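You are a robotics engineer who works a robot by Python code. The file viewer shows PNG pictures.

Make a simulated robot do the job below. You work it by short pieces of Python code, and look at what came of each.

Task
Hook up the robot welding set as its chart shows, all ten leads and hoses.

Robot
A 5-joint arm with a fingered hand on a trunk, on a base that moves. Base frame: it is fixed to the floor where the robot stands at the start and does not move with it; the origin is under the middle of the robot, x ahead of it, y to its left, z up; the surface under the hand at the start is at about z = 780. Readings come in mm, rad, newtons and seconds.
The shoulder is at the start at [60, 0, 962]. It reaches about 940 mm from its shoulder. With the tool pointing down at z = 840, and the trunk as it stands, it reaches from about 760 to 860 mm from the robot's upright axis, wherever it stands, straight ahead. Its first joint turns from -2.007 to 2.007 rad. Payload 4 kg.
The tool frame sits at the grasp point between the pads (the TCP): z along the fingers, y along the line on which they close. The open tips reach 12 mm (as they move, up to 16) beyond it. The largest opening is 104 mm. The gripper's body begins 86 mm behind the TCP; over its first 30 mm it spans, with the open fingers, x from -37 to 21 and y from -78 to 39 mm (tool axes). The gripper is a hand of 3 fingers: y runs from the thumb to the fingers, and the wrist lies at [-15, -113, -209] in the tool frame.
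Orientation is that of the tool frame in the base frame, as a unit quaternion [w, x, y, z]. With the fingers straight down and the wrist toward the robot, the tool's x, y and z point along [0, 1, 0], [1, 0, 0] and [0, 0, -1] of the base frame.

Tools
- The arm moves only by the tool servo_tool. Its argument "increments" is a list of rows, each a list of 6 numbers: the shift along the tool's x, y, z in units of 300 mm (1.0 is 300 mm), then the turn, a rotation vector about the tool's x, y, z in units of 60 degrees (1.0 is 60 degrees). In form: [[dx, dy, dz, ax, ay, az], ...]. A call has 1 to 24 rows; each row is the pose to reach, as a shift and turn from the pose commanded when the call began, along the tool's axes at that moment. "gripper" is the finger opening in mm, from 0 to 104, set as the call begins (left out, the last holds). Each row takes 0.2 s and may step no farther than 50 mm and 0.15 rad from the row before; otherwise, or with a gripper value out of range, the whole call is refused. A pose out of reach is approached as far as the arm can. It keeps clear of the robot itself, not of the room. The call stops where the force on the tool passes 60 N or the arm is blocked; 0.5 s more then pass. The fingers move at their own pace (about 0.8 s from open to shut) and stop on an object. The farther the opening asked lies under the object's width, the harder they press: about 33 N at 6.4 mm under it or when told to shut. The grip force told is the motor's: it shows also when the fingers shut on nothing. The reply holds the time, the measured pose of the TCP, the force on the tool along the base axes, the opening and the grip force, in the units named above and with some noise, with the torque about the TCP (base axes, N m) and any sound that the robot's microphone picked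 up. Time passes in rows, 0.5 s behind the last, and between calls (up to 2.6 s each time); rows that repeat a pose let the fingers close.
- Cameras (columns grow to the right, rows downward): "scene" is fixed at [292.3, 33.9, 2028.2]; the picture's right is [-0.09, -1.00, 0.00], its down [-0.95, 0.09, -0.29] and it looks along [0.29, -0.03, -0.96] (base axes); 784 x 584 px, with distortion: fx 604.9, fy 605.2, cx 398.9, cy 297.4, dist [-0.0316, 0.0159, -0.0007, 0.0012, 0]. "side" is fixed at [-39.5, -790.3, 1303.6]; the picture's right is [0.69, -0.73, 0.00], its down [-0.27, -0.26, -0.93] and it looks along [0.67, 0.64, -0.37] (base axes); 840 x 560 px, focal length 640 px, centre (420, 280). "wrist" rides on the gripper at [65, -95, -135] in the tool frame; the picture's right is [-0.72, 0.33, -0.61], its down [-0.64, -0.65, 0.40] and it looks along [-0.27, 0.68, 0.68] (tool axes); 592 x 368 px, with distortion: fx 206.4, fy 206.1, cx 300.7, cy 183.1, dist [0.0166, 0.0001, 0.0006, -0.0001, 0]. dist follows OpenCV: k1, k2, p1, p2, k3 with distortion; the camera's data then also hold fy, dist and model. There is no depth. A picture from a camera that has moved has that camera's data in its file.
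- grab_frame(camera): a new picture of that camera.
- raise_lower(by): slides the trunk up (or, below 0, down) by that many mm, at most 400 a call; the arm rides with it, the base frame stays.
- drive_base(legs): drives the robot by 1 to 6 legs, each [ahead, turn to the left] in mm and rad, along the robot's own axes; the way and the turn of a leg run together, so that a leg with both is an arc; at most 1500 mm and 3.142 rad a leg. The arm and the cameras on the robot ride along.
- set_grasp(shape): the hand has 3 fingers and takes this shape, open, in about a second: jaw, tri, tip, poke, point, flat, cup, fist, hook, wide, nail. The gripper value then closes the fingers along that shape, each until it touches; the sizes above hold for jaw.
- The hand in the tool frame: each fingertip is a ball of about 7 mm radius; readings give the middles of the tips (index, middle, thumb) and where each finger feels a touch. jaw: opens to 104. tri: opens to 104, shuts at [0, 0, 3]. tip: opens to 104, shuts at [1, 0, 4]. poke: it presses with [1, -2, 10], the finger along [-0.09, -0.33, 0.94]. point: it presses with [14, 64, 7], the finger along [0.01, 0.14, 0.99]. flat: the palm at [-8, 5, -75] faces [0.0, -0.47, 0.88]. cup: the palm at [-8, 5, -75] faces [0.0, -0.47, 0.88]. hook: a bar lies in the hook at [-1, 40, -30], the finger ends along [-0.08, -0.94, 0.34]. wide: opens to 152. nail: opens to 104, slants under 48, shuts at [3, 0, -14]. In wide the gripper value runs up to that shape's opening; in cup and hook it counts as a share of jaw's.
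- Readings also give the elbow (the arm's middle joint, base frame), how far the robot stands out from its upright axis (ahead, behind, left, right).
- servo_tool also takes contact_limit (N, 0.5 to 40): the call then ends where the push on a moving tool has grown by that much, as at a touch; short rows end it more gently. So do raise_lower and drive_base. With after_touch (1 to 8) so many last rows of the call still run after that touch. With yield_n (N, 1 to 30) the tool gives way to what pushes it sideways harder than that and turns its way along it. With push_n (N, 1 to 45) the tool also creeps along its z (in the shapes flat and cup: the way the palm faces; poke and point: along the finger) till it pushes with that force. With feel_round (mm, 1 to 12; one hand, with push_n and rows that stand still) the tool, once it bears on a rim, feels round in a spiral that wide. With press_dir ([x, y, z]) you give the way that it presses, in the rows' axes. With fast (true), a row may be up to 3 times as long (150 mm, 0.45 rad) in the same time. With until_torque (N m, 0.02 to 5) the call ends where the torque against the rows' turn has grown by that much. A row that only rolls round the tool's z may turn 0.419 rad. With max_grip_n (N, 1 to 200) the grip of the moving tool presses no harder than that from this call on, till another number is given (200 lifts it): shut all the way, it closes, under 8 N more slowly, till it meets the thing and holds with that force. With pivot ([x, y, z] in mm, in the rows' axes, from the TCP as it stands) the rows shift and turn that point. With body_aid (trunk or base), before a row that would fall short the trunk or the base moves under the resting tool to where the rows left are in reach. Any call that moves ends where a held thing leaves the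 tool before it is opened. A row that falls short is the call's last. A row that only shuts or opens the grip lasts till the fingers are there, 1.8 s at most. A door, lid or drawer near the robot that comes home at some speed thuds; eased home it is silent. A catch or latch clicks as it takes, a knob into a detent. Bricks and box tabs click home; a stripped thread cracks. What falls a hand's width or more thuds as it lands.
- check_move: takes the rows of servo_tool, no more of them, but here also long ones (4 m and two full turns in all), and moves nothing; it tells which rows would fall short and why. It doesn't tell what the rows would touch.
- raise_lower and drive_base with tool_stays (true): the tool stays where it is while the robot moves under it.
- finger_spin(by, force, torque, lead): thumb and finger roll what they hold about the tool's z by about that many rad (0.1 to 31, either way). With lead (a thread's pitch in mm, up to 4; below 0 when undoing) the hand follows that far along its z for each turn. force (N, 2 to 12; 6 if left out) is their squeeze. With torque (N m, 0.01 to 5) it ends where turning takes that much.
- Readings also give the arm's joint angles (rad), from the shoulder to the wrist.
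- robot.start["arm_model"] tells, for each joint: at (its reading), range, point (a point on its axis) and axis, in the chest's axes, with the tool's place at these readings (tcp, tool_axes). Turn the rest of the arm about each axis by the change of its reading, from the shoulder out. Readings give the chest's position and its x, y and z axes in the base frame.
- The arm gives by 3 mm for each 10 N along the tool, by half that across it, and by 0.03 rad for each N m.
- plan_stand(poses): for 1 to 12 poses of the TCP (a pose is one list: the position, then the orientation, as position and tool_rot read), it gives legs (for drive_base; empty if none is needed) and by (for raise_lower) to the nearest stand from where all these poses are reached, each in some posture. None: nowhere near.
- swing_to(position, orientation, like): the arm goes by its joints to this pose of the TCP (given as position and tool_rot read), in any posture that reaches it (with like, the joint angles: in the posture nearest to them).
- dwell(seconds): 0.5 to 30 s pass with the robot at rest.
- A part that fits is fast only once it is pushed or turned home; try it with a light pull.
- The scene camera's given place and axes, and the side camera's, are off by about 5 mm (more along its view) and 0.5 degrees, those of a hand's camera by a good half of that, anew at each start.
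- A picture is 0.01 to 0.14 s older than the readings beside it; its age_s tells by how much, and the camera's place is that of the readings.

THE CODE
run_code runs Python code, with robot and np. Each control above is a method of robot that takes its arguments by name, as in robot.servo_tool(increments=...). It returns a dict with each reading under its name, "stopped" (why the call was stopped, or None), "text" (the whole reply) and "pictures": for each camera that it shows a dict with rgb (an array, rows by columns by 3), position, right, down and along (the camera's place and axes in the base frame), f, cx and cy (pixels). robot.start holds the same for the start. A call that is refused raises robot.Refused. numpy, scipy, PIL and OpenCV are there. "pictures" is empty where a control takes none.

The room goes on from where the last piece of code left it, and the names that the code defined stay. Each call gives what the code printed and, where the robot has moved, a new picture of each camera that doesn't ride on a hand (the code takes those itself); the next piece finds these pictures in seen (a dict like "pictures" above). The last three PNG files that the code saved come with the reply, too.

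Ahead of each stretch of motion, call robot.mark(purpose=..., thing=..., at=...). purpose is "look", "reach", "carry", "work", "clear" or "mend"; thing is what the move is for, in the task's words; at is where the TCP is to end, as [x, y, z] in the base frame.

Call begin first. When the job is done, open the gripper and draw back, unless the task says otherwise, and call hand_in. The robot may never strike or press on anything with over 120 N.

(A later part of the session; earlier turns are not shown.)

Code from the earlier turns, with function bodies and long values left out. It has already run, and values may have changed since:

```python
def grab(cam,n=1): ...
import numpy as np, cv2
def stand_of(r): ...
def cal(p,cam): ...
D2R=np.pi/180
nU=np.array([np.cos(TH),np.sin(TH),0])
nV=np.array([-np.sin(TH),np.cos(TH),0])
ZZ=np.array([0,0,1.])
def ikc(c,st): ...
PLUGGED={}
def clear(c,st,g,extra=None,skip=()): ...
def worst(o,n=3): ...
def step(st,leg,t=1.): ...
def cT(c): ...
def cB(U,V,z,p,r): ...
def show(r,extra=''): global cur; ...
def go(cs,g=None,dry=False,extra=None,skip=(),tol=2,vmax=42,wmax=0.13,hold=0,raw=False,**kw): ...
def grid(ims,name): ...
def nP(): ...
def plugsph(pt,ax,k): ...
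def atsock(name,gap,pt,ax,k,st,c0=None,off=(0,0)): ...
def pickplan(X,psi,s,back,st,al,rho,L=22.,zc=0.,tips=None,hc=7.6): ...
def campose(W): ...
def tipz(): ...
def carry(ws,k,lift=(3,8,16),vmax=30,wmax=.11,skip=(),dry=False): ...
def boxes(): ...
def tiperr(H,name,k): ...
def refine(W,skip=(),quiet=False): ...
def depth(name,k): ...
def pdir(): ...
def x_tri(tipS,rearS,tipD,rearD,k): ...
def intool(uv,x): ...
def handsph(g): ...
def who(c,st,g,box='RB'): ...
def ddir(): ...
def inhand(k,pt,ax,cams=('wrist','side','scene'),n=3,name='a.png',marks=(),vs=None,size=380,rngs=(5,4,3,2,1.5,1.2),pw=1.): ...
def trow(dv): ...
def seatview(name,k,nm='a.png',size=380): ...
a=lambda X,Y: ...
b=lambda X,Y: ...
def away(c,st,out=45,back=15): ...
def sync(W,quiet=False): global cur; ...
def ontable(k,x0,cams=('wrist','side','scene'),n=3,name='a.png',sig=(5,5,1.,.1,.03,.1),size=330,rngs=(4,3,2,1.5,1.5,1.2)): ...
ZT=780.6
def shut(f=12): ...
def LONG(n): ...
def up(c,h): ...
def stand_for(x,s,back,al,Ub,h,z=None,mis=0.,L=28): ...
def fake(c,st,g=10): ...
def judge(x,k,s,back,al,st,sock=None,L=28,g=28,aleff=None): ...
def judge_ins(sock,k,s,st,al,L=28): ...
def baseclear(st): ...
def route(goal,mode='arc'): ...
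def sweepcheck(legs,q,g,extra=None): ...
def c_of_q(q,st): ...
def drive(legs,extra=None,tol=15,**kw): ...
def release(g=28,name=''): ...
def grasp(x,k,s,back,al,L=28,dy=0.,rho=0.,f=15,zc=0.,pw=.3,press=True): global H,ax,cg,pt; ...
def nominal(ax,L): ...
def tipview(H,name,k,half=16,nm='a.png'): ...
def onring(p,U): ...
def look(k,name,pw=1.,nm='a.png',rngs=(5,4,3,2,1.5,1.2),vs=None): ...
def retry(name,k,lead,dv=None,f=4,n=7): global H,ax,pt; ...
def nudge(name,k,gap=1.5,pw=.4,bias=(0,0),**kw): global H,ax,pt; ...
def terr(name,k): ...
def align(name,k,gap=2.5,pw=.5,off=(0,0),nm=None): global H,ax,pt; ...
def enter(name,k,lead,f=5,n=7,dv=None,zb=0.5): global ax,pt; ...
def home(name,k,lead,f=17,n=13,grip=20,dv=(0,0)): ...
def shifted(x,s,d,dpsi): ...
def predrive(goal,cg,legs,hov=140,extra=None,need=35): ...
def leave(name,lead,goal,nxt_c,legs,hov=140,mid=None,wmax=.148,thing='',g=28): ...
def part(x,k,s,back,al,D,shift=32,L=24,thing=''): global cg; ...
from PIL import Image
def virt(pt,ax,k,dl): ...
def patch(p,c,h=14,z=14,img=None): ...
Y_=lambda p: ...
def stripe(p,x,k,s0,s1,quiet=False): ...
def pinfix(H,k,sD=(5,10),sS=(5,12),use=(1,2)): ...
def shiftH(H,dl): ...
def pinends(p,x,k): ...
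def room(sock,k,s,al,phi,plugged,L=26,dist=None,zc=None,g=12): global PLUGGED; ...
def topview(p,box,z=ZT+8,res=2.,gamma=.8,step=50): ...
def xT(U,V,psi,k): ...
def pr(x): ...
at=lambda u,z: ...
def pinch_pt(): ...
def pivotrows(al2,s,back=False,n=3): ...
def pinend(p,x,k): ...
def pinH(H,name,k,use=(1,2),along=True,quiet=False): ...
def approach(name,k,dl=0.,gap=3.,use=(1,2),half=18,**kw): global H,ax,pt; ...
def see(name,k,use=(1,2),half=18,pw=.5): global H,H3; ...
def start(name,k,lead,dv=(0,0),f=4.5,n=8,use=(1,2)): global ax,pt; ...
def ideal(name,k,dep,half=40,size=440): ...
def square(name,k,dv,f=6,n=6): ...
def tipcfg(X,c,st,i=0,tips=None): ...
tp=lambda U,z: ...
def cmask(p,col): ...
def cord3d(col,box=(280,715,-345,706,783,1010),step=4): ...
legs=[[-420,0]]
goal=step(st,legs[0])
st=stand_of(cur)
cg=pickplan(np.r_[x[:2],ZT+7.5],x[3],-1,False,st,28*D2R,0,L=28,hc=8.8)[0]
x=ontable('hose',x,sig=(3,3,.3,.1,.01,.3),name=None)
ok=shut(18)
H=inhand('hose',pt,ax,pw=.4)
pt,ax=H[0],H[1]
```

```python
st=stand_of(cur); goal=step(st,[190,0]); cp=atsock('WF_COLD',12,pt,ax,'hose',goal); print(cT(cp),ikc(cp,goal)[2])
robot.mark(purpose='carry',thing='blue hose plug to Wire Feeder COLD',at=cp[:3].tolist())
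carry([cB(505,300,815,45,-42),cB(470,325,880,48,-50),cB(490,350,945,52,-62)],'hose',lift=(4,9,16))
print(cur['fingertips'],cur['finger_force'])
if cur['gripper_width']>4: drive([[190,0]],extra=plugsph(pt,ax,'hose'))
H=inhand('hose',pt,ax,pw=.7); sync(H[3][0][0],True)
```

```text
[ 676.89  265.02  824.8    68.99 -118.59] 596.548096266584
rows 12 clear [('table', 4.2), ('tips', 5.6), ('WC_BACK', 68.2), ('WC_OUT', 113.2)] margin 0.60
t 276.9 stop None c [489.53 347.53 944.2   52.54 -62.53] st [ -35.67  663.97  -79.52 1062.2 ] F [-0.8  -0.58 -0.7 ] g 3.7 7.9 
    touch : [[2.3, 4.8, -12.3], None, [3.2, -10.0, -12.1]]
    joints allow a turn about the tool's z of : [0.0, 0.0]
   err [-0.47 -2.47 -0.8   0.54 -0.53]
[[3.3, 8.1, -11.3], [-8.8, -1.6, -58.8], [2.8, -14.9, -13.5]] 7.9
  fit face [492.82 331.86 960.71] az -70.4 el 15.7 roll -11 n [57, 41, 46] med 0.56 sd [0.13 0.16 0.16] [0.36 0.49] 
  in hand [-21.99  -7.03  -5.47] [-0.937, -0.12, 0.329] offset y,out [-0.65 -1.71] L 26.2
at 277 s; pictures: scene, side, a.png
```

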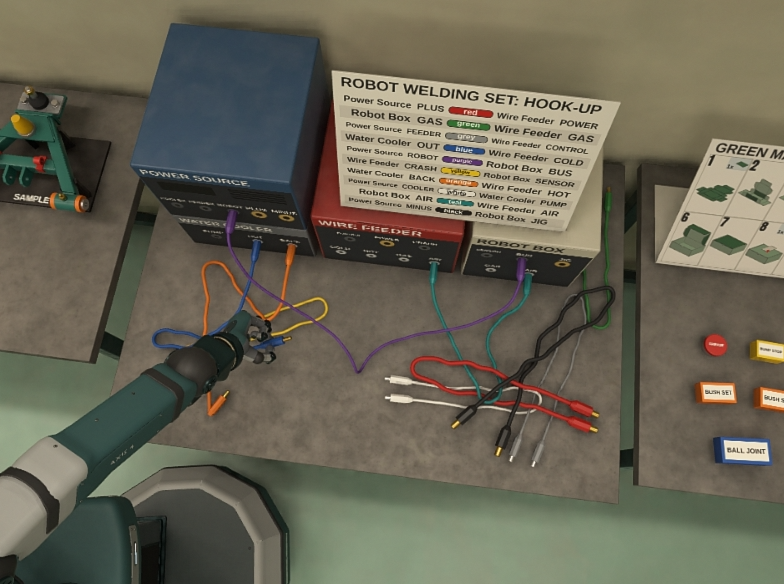

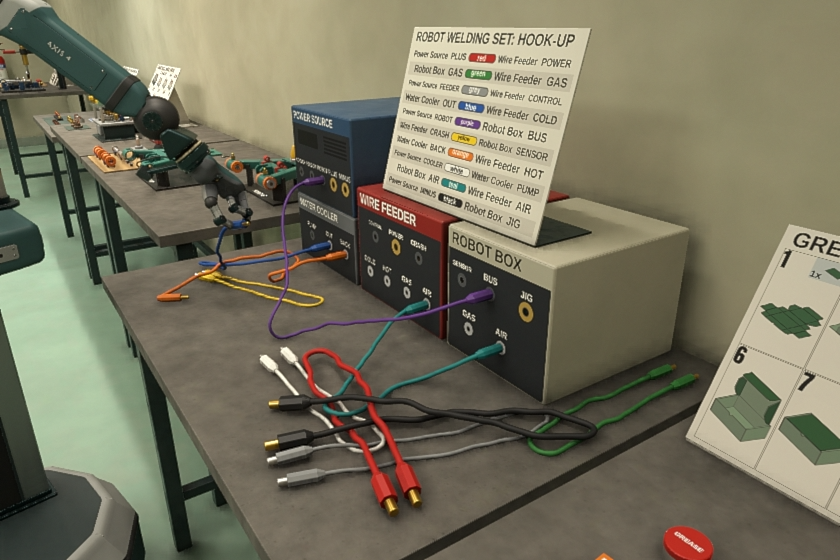

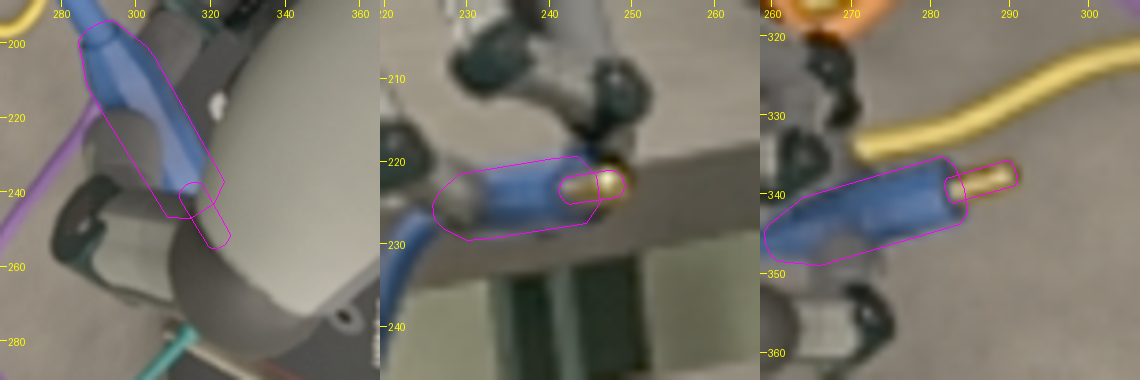

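```python
pt,ax=H[0],H[1]
drive([[190,0]],extra=plugsph(pt,ax,'hose')); print(cur['fingertips'])
H=inhand('hose',pt,ax,pw=.7); sync(H[3][0][0],True)
```

```text
drive [[190, 0]] -> [  -1.1   477.15  -79.52 1062.2 ] legs clear 358 maxU -1 [('PS_ROBOT', 139.3), ('WF', 154.4), ('table', 162.3)] tcp [[524.0, 160.0, 943.0]]
t 279.3 stop None c [524.36 159.77 944.1   52.63 -62.26] st [  -0.34  474.37  -79.17 1061.6 ] F [-0.8  -0.07 -0.9 ] g 3.8 8.1 
    touch : [[2.7, 5.1, -12.4], None, [2.2, -9.8, -12.6]]
[[3.3, 8.1, -11.3], [-8.8, -1.6, -58.8], [2.8, -14.9, -13.5]]
  fit face [529.44 143.37 960.97] az -70.0 el 16.1 roll -20 n [53, 43, 50] med 0.55 sd [0.13 0.2  0.18] [0.43 0.58] 
  in hand [-22.28  -6.46  -4.53] [-0.94, -0.118, 0.321] offset y,out [ 0.01 -0.75] L 26.7
at 279 s; pictures: scene, side, a.png
```

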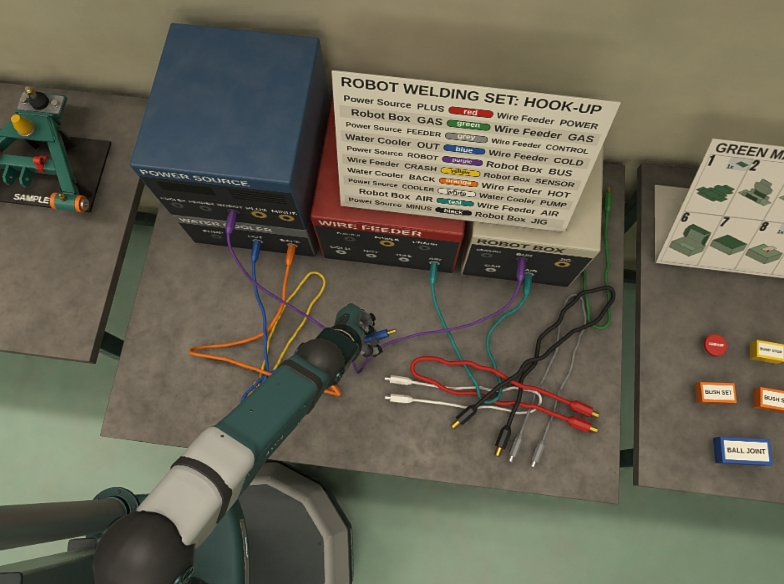

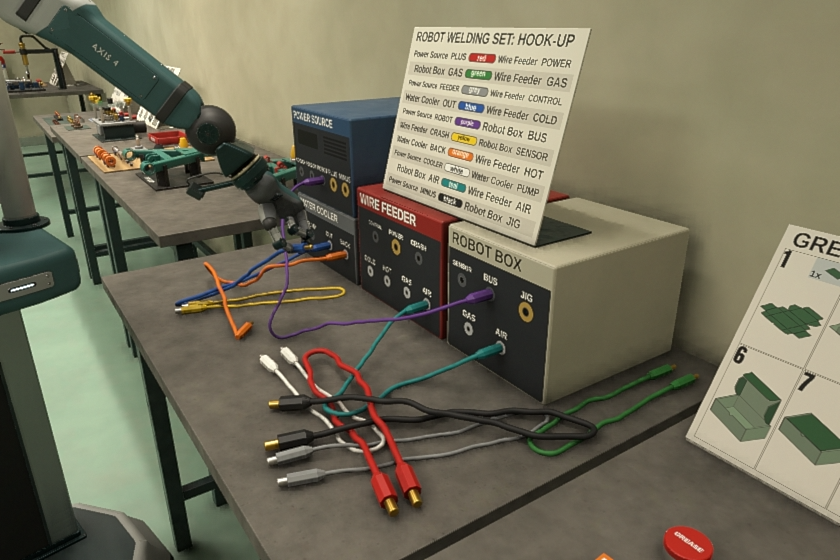

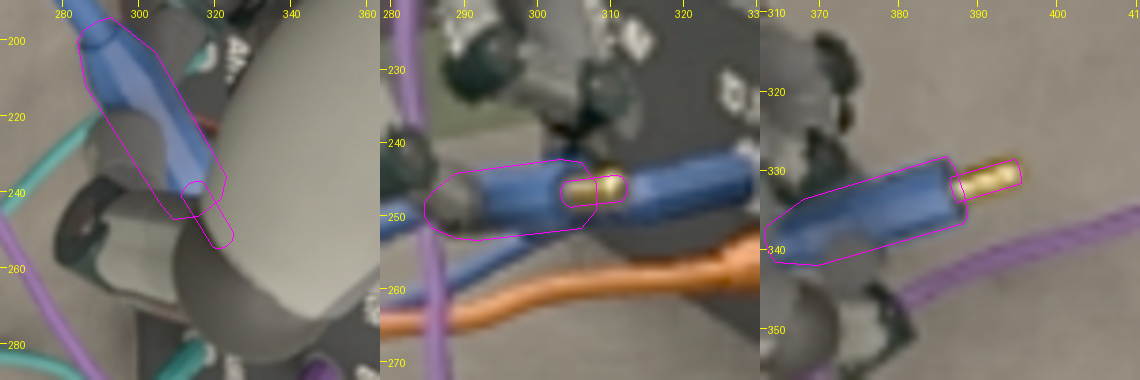

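```python
pt,ax=H[0],H[1]; st=stand_of(cur)
for dl in (0,3,6):
    ptv,axv=virt(pt,ax,'hose',dl); ci=atsock('WF_COLD',-16,ptv,axv,'hose',st); print(dl,cT(ci),ikc(ci,st)[2],worst(clear(ci,st,12,skip=('WF_COLD',))[0],3))
cp=atsock('WF_COLD',9,pt,ax,'hose',st)
go([cB(590,185,935,62,-90),cp+np.r_[-nP()*25+ZZ*45-nV*20,0,0],cp+np.r_[-nP()*10+ZZ*8,0,0],cp],extra=plugsph(pt,ax,'hose'),vmax=26,wmax=.12,tol=0,skip=('WF_COLD',))
see('WF_COLD','hose',half=22)
Sc=cal(*H[3][2]); topview(Sc,(300,740,50,720),res=1.6).save('b.png')
```

```text
0 [ 702.46  265.44  824.62   79.16 -116.08] 660.4605703024406 [('WF', 6.3), ('PS', 9.6), ('WC_BACK', 25.4)]
3 [ 703.1   264.02  823.3    76.85 -118.24] 650.7671033817943 [('WF', 10.5), ('PS', 15.5), ('WC_BACK', 24.1)]
6 [ 703.83  262.55  822.07   74.56 -120.47] 641.3859075010637 [('WF', 11.3), ('PS', 17.5), ('WC_BACK', 22.9)]
rows 15 clear [('WF', 7.8), ('WC_BACK', 25.2), ('table', 32.6), ('PS', 33.4)] margin 0.56
t 282.6 stop None c [ 678.73  265.47  824.9    79.1  -116.47] st [  -0.3   474.17  -79.17 1061.6 ] F [ 0.53 -0.09 -0.8 ] g 3.8 8.0 
    touch : [[3.1, 4.4, -12.0], None, [2.8, -9.5, -13.0]]
    joints allow a turn about the tool's z of : [0.0, 0.0]
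   err [ 1.27 -0.06  0.28 -0.06 -0.05]
  rings ['WF_HOT'] shift [-0.3   0.47 -0.4 ] [0.04 0.01 0.  ] res 0.04
  fit face [697.74 269.34 836.12] az -3.2 el -1.3 roll -38 n [58, 42, 28] med 0.37 sd [0.17 0.17 0.21] [0.28 0.48] 
  in hand [-20.64  -8.08  -4.45] [-0.918, -0.139, 0.372] offset y,out [-1.3 -1.4] L 25.4
  tip-socket [-9.   -1.48 -0.21] ang [-3.   -1.35]
  stripe [-0.16 -0.07 -0.05  0.04  0.11] th -67
  stripe [-0.34  0.05  0.08  0.05 -0.  ] th -9
  pin shift [0.   0.03 0.02]
  pin total shift [ 0.02  0.67 -0.83]
  tip-socket [-8.98 -0.81 -1.04] ang [-3.   -1.35]
at 283 s; pictures: scene, side, a.png, b.png
```

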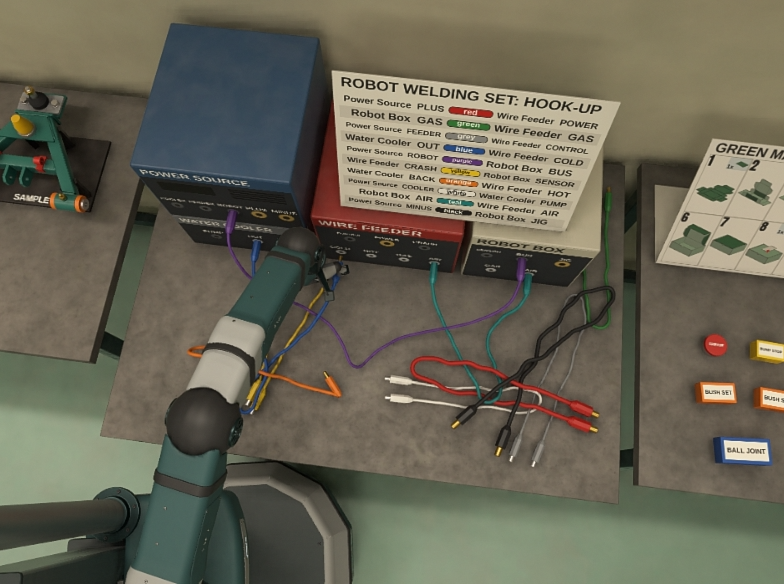

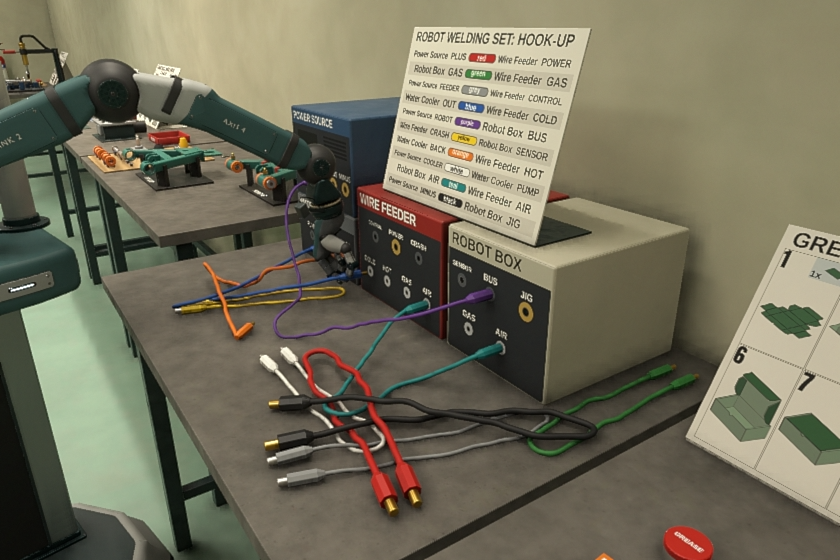

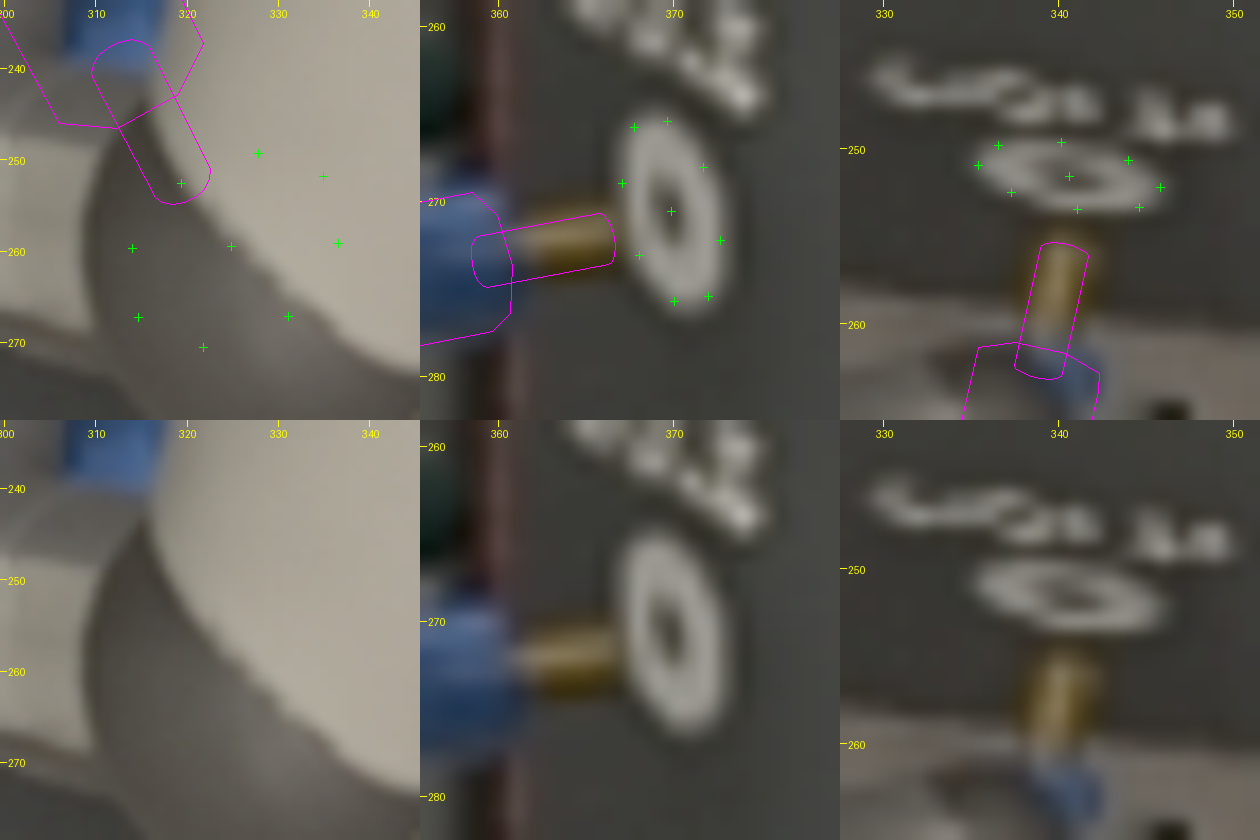

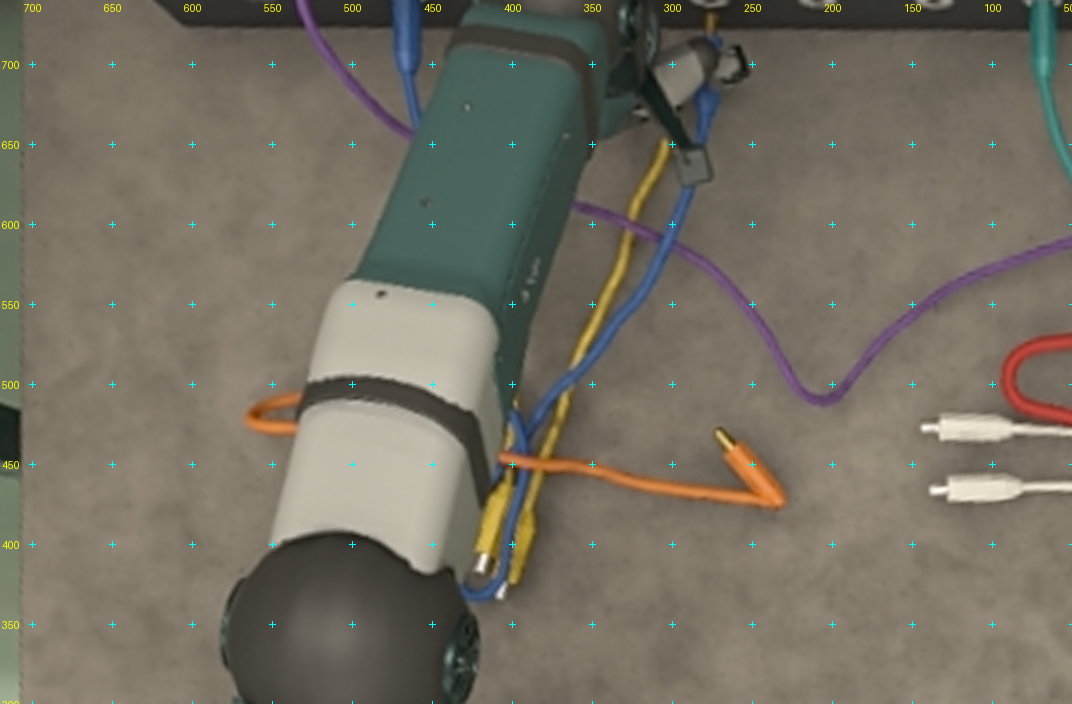

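```python
def blend(w=.5):
    global H
    H=shiftH(H3,(H[2][:3]-H3[2][:3])*w); return H
def closein(name,k,gap=2.5,use=(1,2),half=16):
    global pt,ax
    pt,ax=H[0],H[1]; e=terr(name,k); d=-e[1]*np.cross(ZZ,nP())-e[2]*ZZ+nP()*(-gap-e[0])
    show(robot.servo_tool(increments=[trow(d*.6),trow(d)] if np.linalg.norm(d)>5 else [trow(d)])); return see(name,k,use,half)
blend(.6); closein('WF_COLD','hose')
```

```text
t 283.6 stop None c [ 685.11  269.09  825.     79.   -116.12] st [  -0.32  474.27  -79.17 1061.6 ] F [-0.9  -0.09 -0.4 ] g 3.8 7.7 
    touch : [[5.6, 4.9, -12.1], None, [3.5, -9.6, -12.8]]
    joints allow a turn about the tool's z of : [0.0, 0.0]
  rings ['WF_HOT'] shift [ 0.2   0.89 -0.1 ] [ 0.03  0.04 -0.02] res 0.05
  fit face [703.21 273.21 834.26] az 1.4 el -7.4 roll -52 n [56, 35, 21] med 0.49 sd [0.26 0.21 0.27] [0.35 0.62] 
  in hand [-20.4   -5.27  -3.28] [-0.916, -0.01, 0.401] offset y,out [-2.3  -1.28] L 26.1
  tip-socket [-3.66  3.69 -3.75] ang [ 1.59 -7.4 ]
  stripe [ 0.13  0.   -0.05  0.04  0.18] th -70
  stripe [-0.25 -0.14 -0.02  0.1   0.31] th -8
  pin shift [-0.01  0.01 -0.07]
  pin total shift [ 0.01 -2.23 -0.29]
  tip-socket [-3.64  1.46 -4.05] ang [ 1.59 -7.4 ]
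at 285 s; pictures: scene, side, a.png
```

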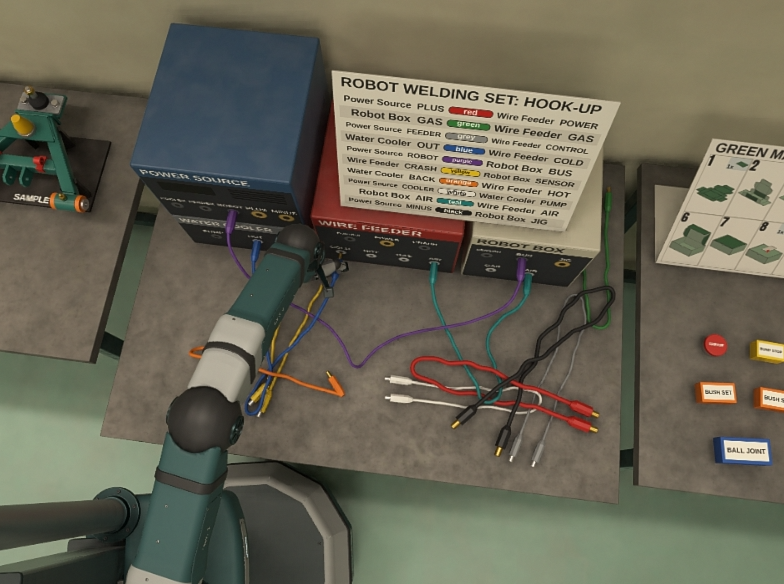

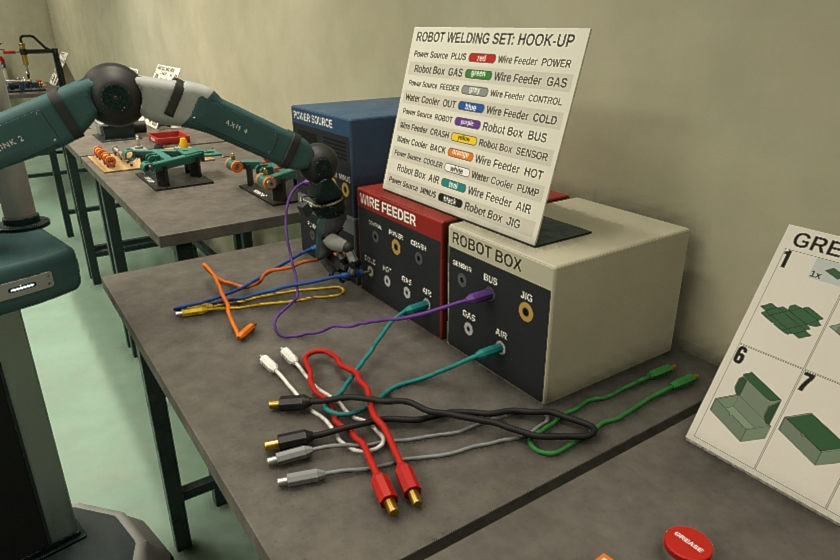

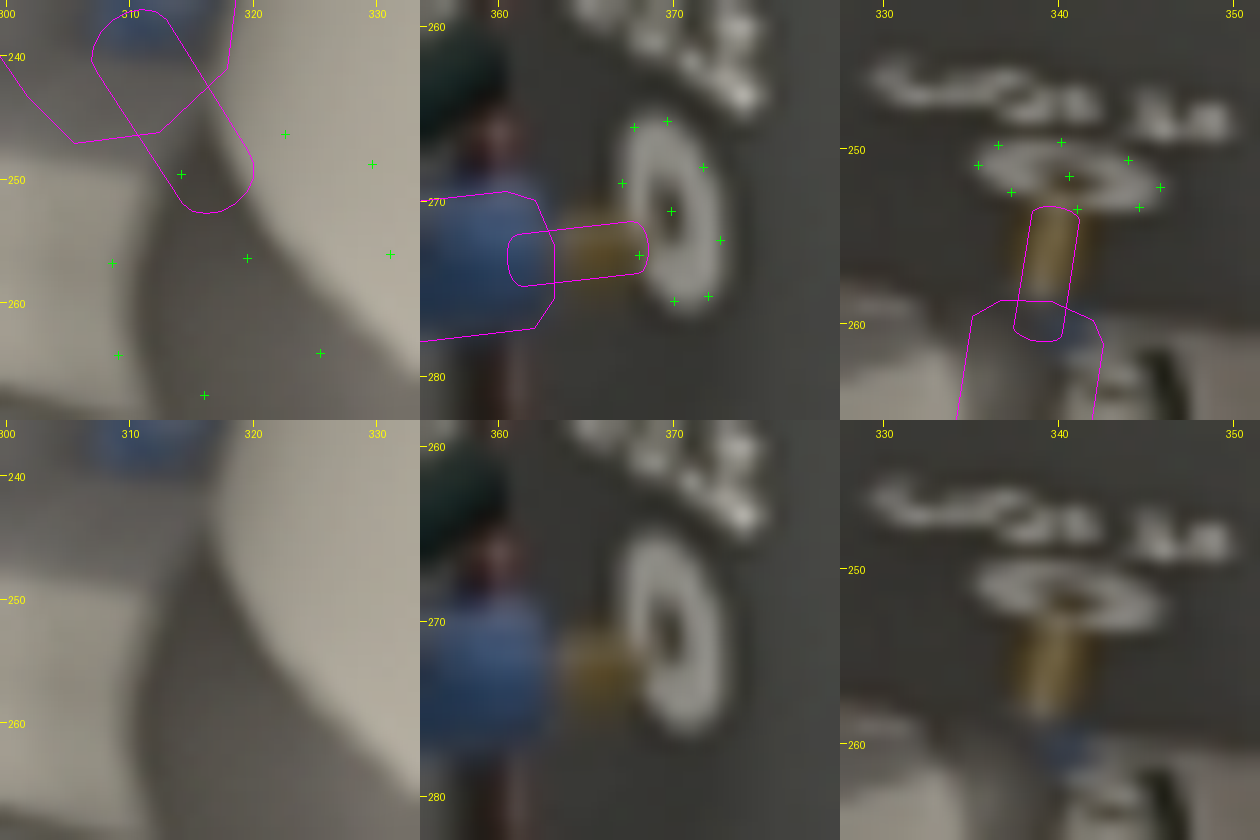

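```python
fr=[robot.grab_frame(camera='side') for _ in range(6)]
print([f_.get('t') for f_ in fr], fr[0].keys())
ims=[f_['pictures']['side'] for f_ in fr]
fw=[robot.grab_frame(camera='wrist')['pictures']['wrist'] for _ in range(3)]
def pz(p,c,h,z): 
    u,v=c; a=np.asarray(p['rgb'])[v-h:v+h,u-h:u+h].astype(float); return Image.fromarray((255*(a/255)**.65).astype(np.uint8)).resize((2*h*z,)*2,Image.BICUBIC)
grid([[pz(p_,(360,272),20,10) for p_ in ims[:3]],[pz(p_,(360,272),20,10) for p_ in ims[3:]],[pz(p_,(295,200),50,4) for p_ in fw]],'b.png')
see('WF_COLD','hose')
```

```text
[None, None, None, None, None, None] dict_keys(['stopped', 'text', 'taken', 'pictures'])
  rings ['WF_HOT'] shift [ 0.26  0.82 -0.02] [ 0.02  0.04 -0.02] res 0.05
  fit face [703.59 270.72 836.37] az -5.2 el -2.8 roll -38 n [57, 34, 21] med 0.44 sd [0.21 0.21 0.25] [0.36 0.66] 
  in hand [-20.38  -8.37  -3.28] [-0.899, -0.148, 0.412] offset y,out [-1.79 -1.78] L 26.6
  tip-socket [-3.2  -0.62 -0.36] ang [-4.97 -2.8 ]
  stripe [ 0.19  0.12 -0.04 -0.1  -0.09] th -68
  stripe [-0.04  0.03  0.06  0.04 -0.04] th -10
  pin shift [-0.   -0.01 -0.01]
  pin total shift [-0.    0.52 -1.04]
  tip-socket [-3.21 -0.1  -1.41] ang [-4.97 -2.8 ]
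at 285 s; pictures: b.png, a.png
```

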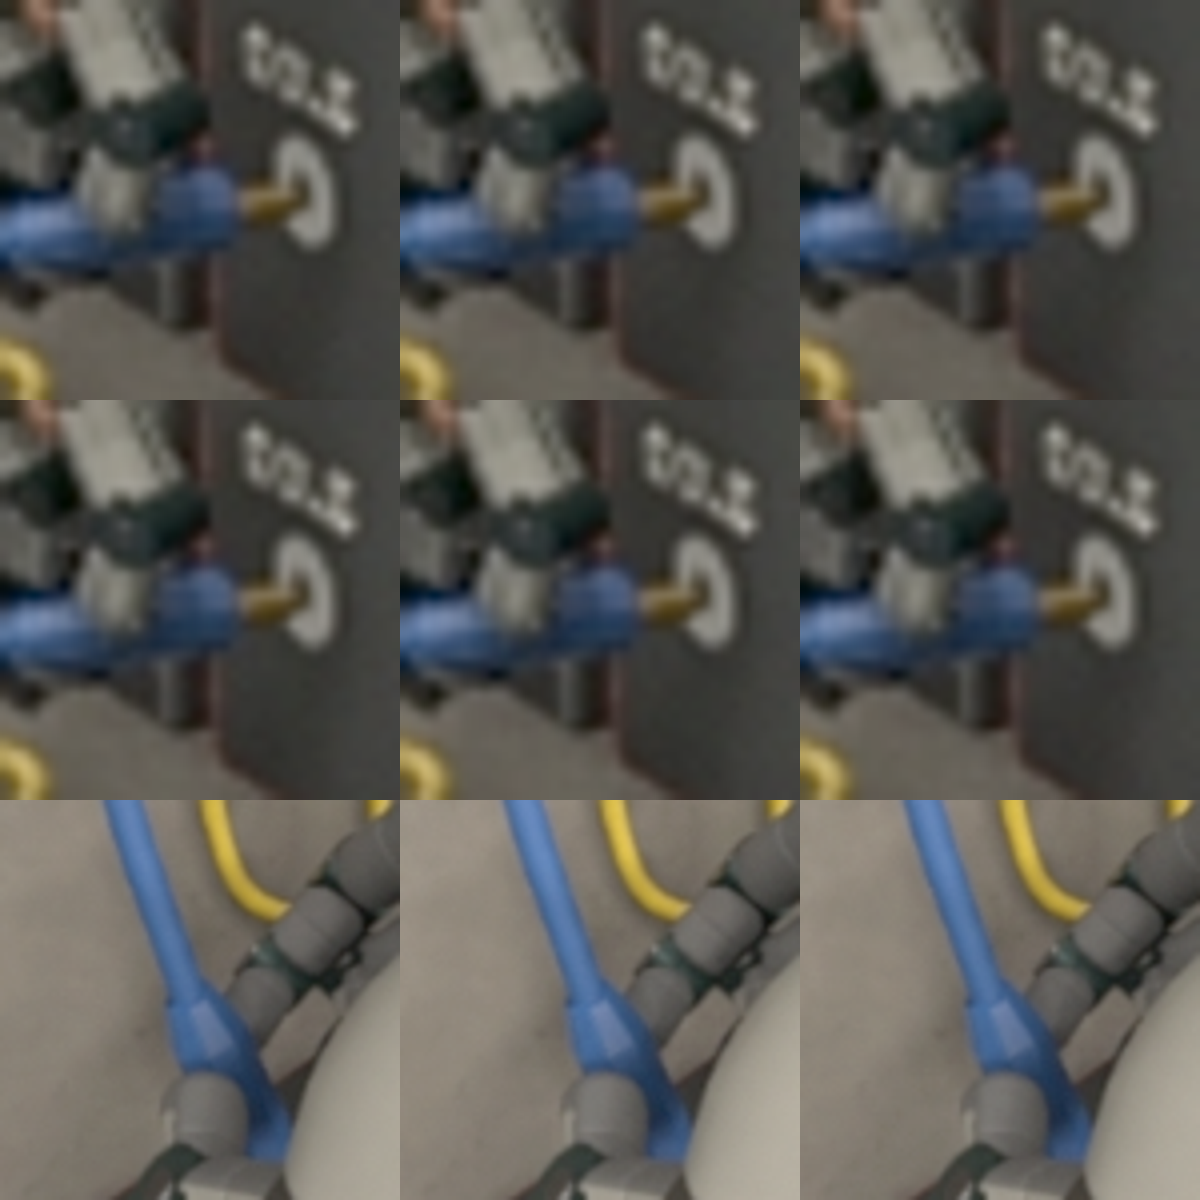

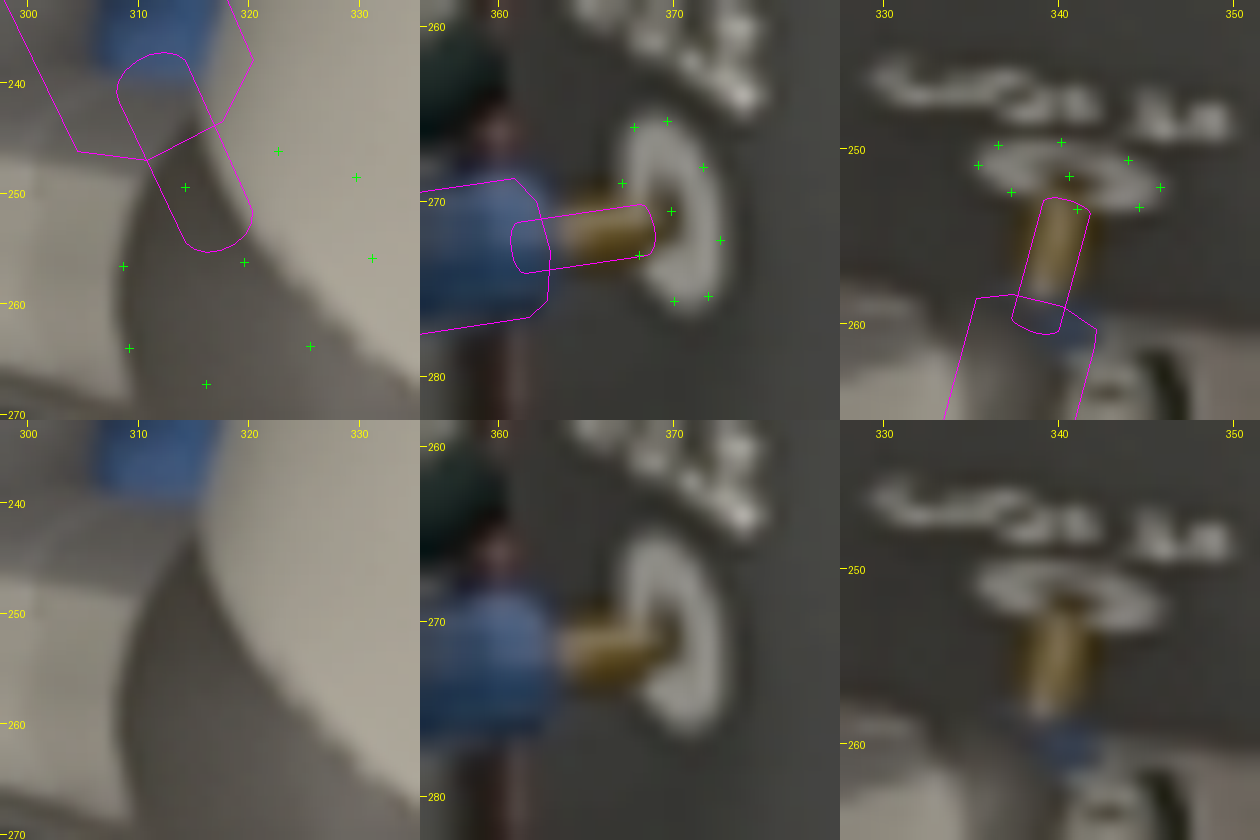

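```python
blend(.6); e=terr('WF_COLD','hose'); print(e)
e=start('WF_COLD','hose','blue',dv=(-e[1],-e[2]),n=8,f=5); ideal('WF_COLD','hose',e[0])
```

```text
[-3.21 -0.31 -0.99]
t 287.0 stop None c [ 691.76  268.16  827.6    78.93 -116.27] st [  -0.54  474.32  -79.17 1061.6 ] F [-3.38  0.5  -0.5 ] g 4.0 17.9 
    mean force : [-1.59, 0.4, -0.32]
    touch : [[2.9, 4.1, -11.8], None, [3.2, -10.0, -13.2]]
    joints allow a turn about the tool's z of : [0.0, 0.0]
from [-3.21 -0.31 -0.99] to [ 4.01 -0.49  0.21] F -3.4
at 287 s; pictures: scene, side, a.png
```

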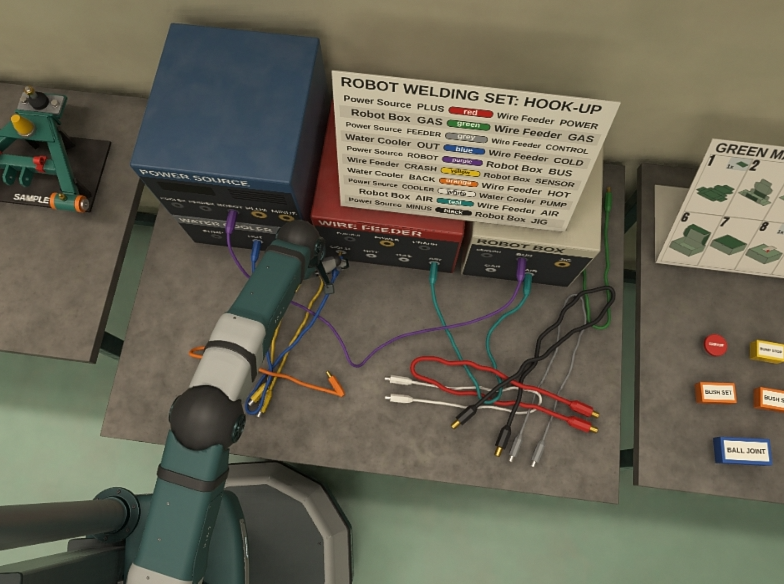

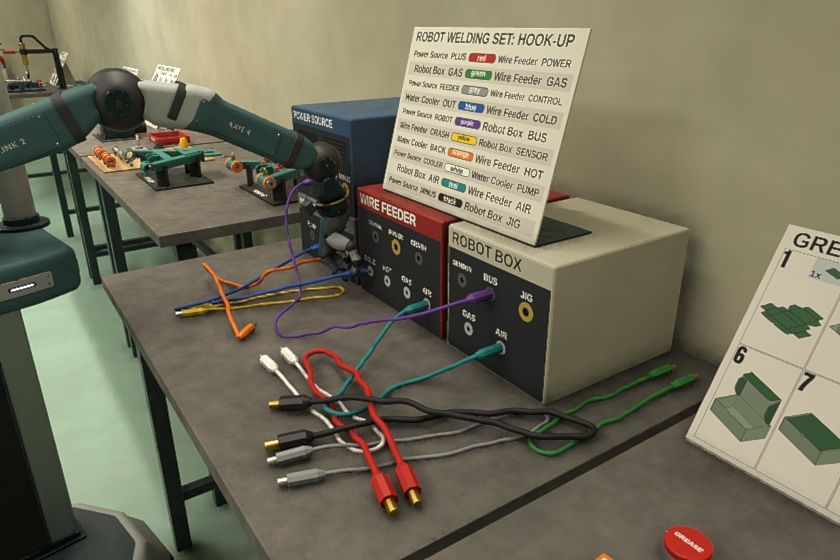

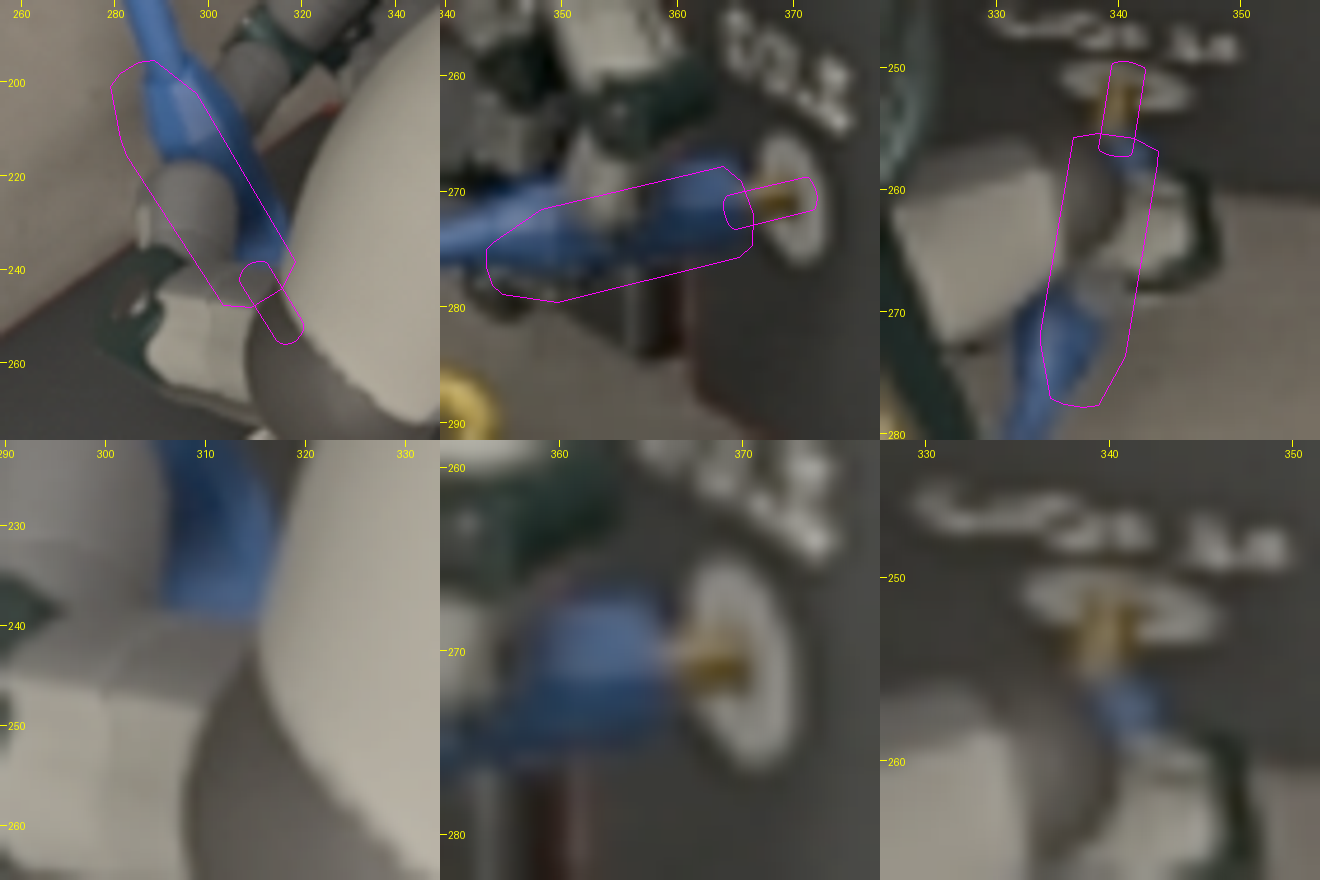

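```python
def home2(name,k,lead,dv=(0,0),f=17,n=16,grip=20):
    d=dv[0]*np.cross(ZZ,nP())+dv[1]*ZZ
    show(robot.servo_tool(increments=[trow(d*t) for t in ([.4,.8]+[1]*(n-2))],push_n=f,press_dir=pdir(),max_grip_n=grip)); print('depth',depth(name,k),cur['fingertips'])
    if 'snap' in str(cur.get('heard','')) or 'click' in str(cur.get('heard','')): PLUGGED[name]=lead; return True
    return False
ok=home2('WF_COLD','hose','blue',dv=(-3.2,-2.3)); print(ok); ideal('WF_COLD','hose',16)
Sc=cal(grab('scene',6),'scene'); topview(Sc,(300,740,50,720),res=1.6).save('b.png')
```

```text
t 290.3 stop None c [ 704.12  264.88  824.1    79.   -116.23] st [  -1.6   474.51  -79.17 1062.4 ] F [-16.62   0.73  -1.6 ] g 4.3 20.0 
    mean force : [-10.79, 3.33, 0.03]
    touch : [[3.9, 5.2, -11.5], None, [4.0, -9.9, -14.3]]
    joints allow a turn about the tool's z of : [0.0, 0.0]
    heard : snap
depth [16.38 -4.31 -1.88] [[4.2, 8.4, -12.0], [-8.8, -1.6, -58.8], [4.7, -15.1, -14.8]]
True
at 290 s; pictures: scene, side, a.png, b.png
```

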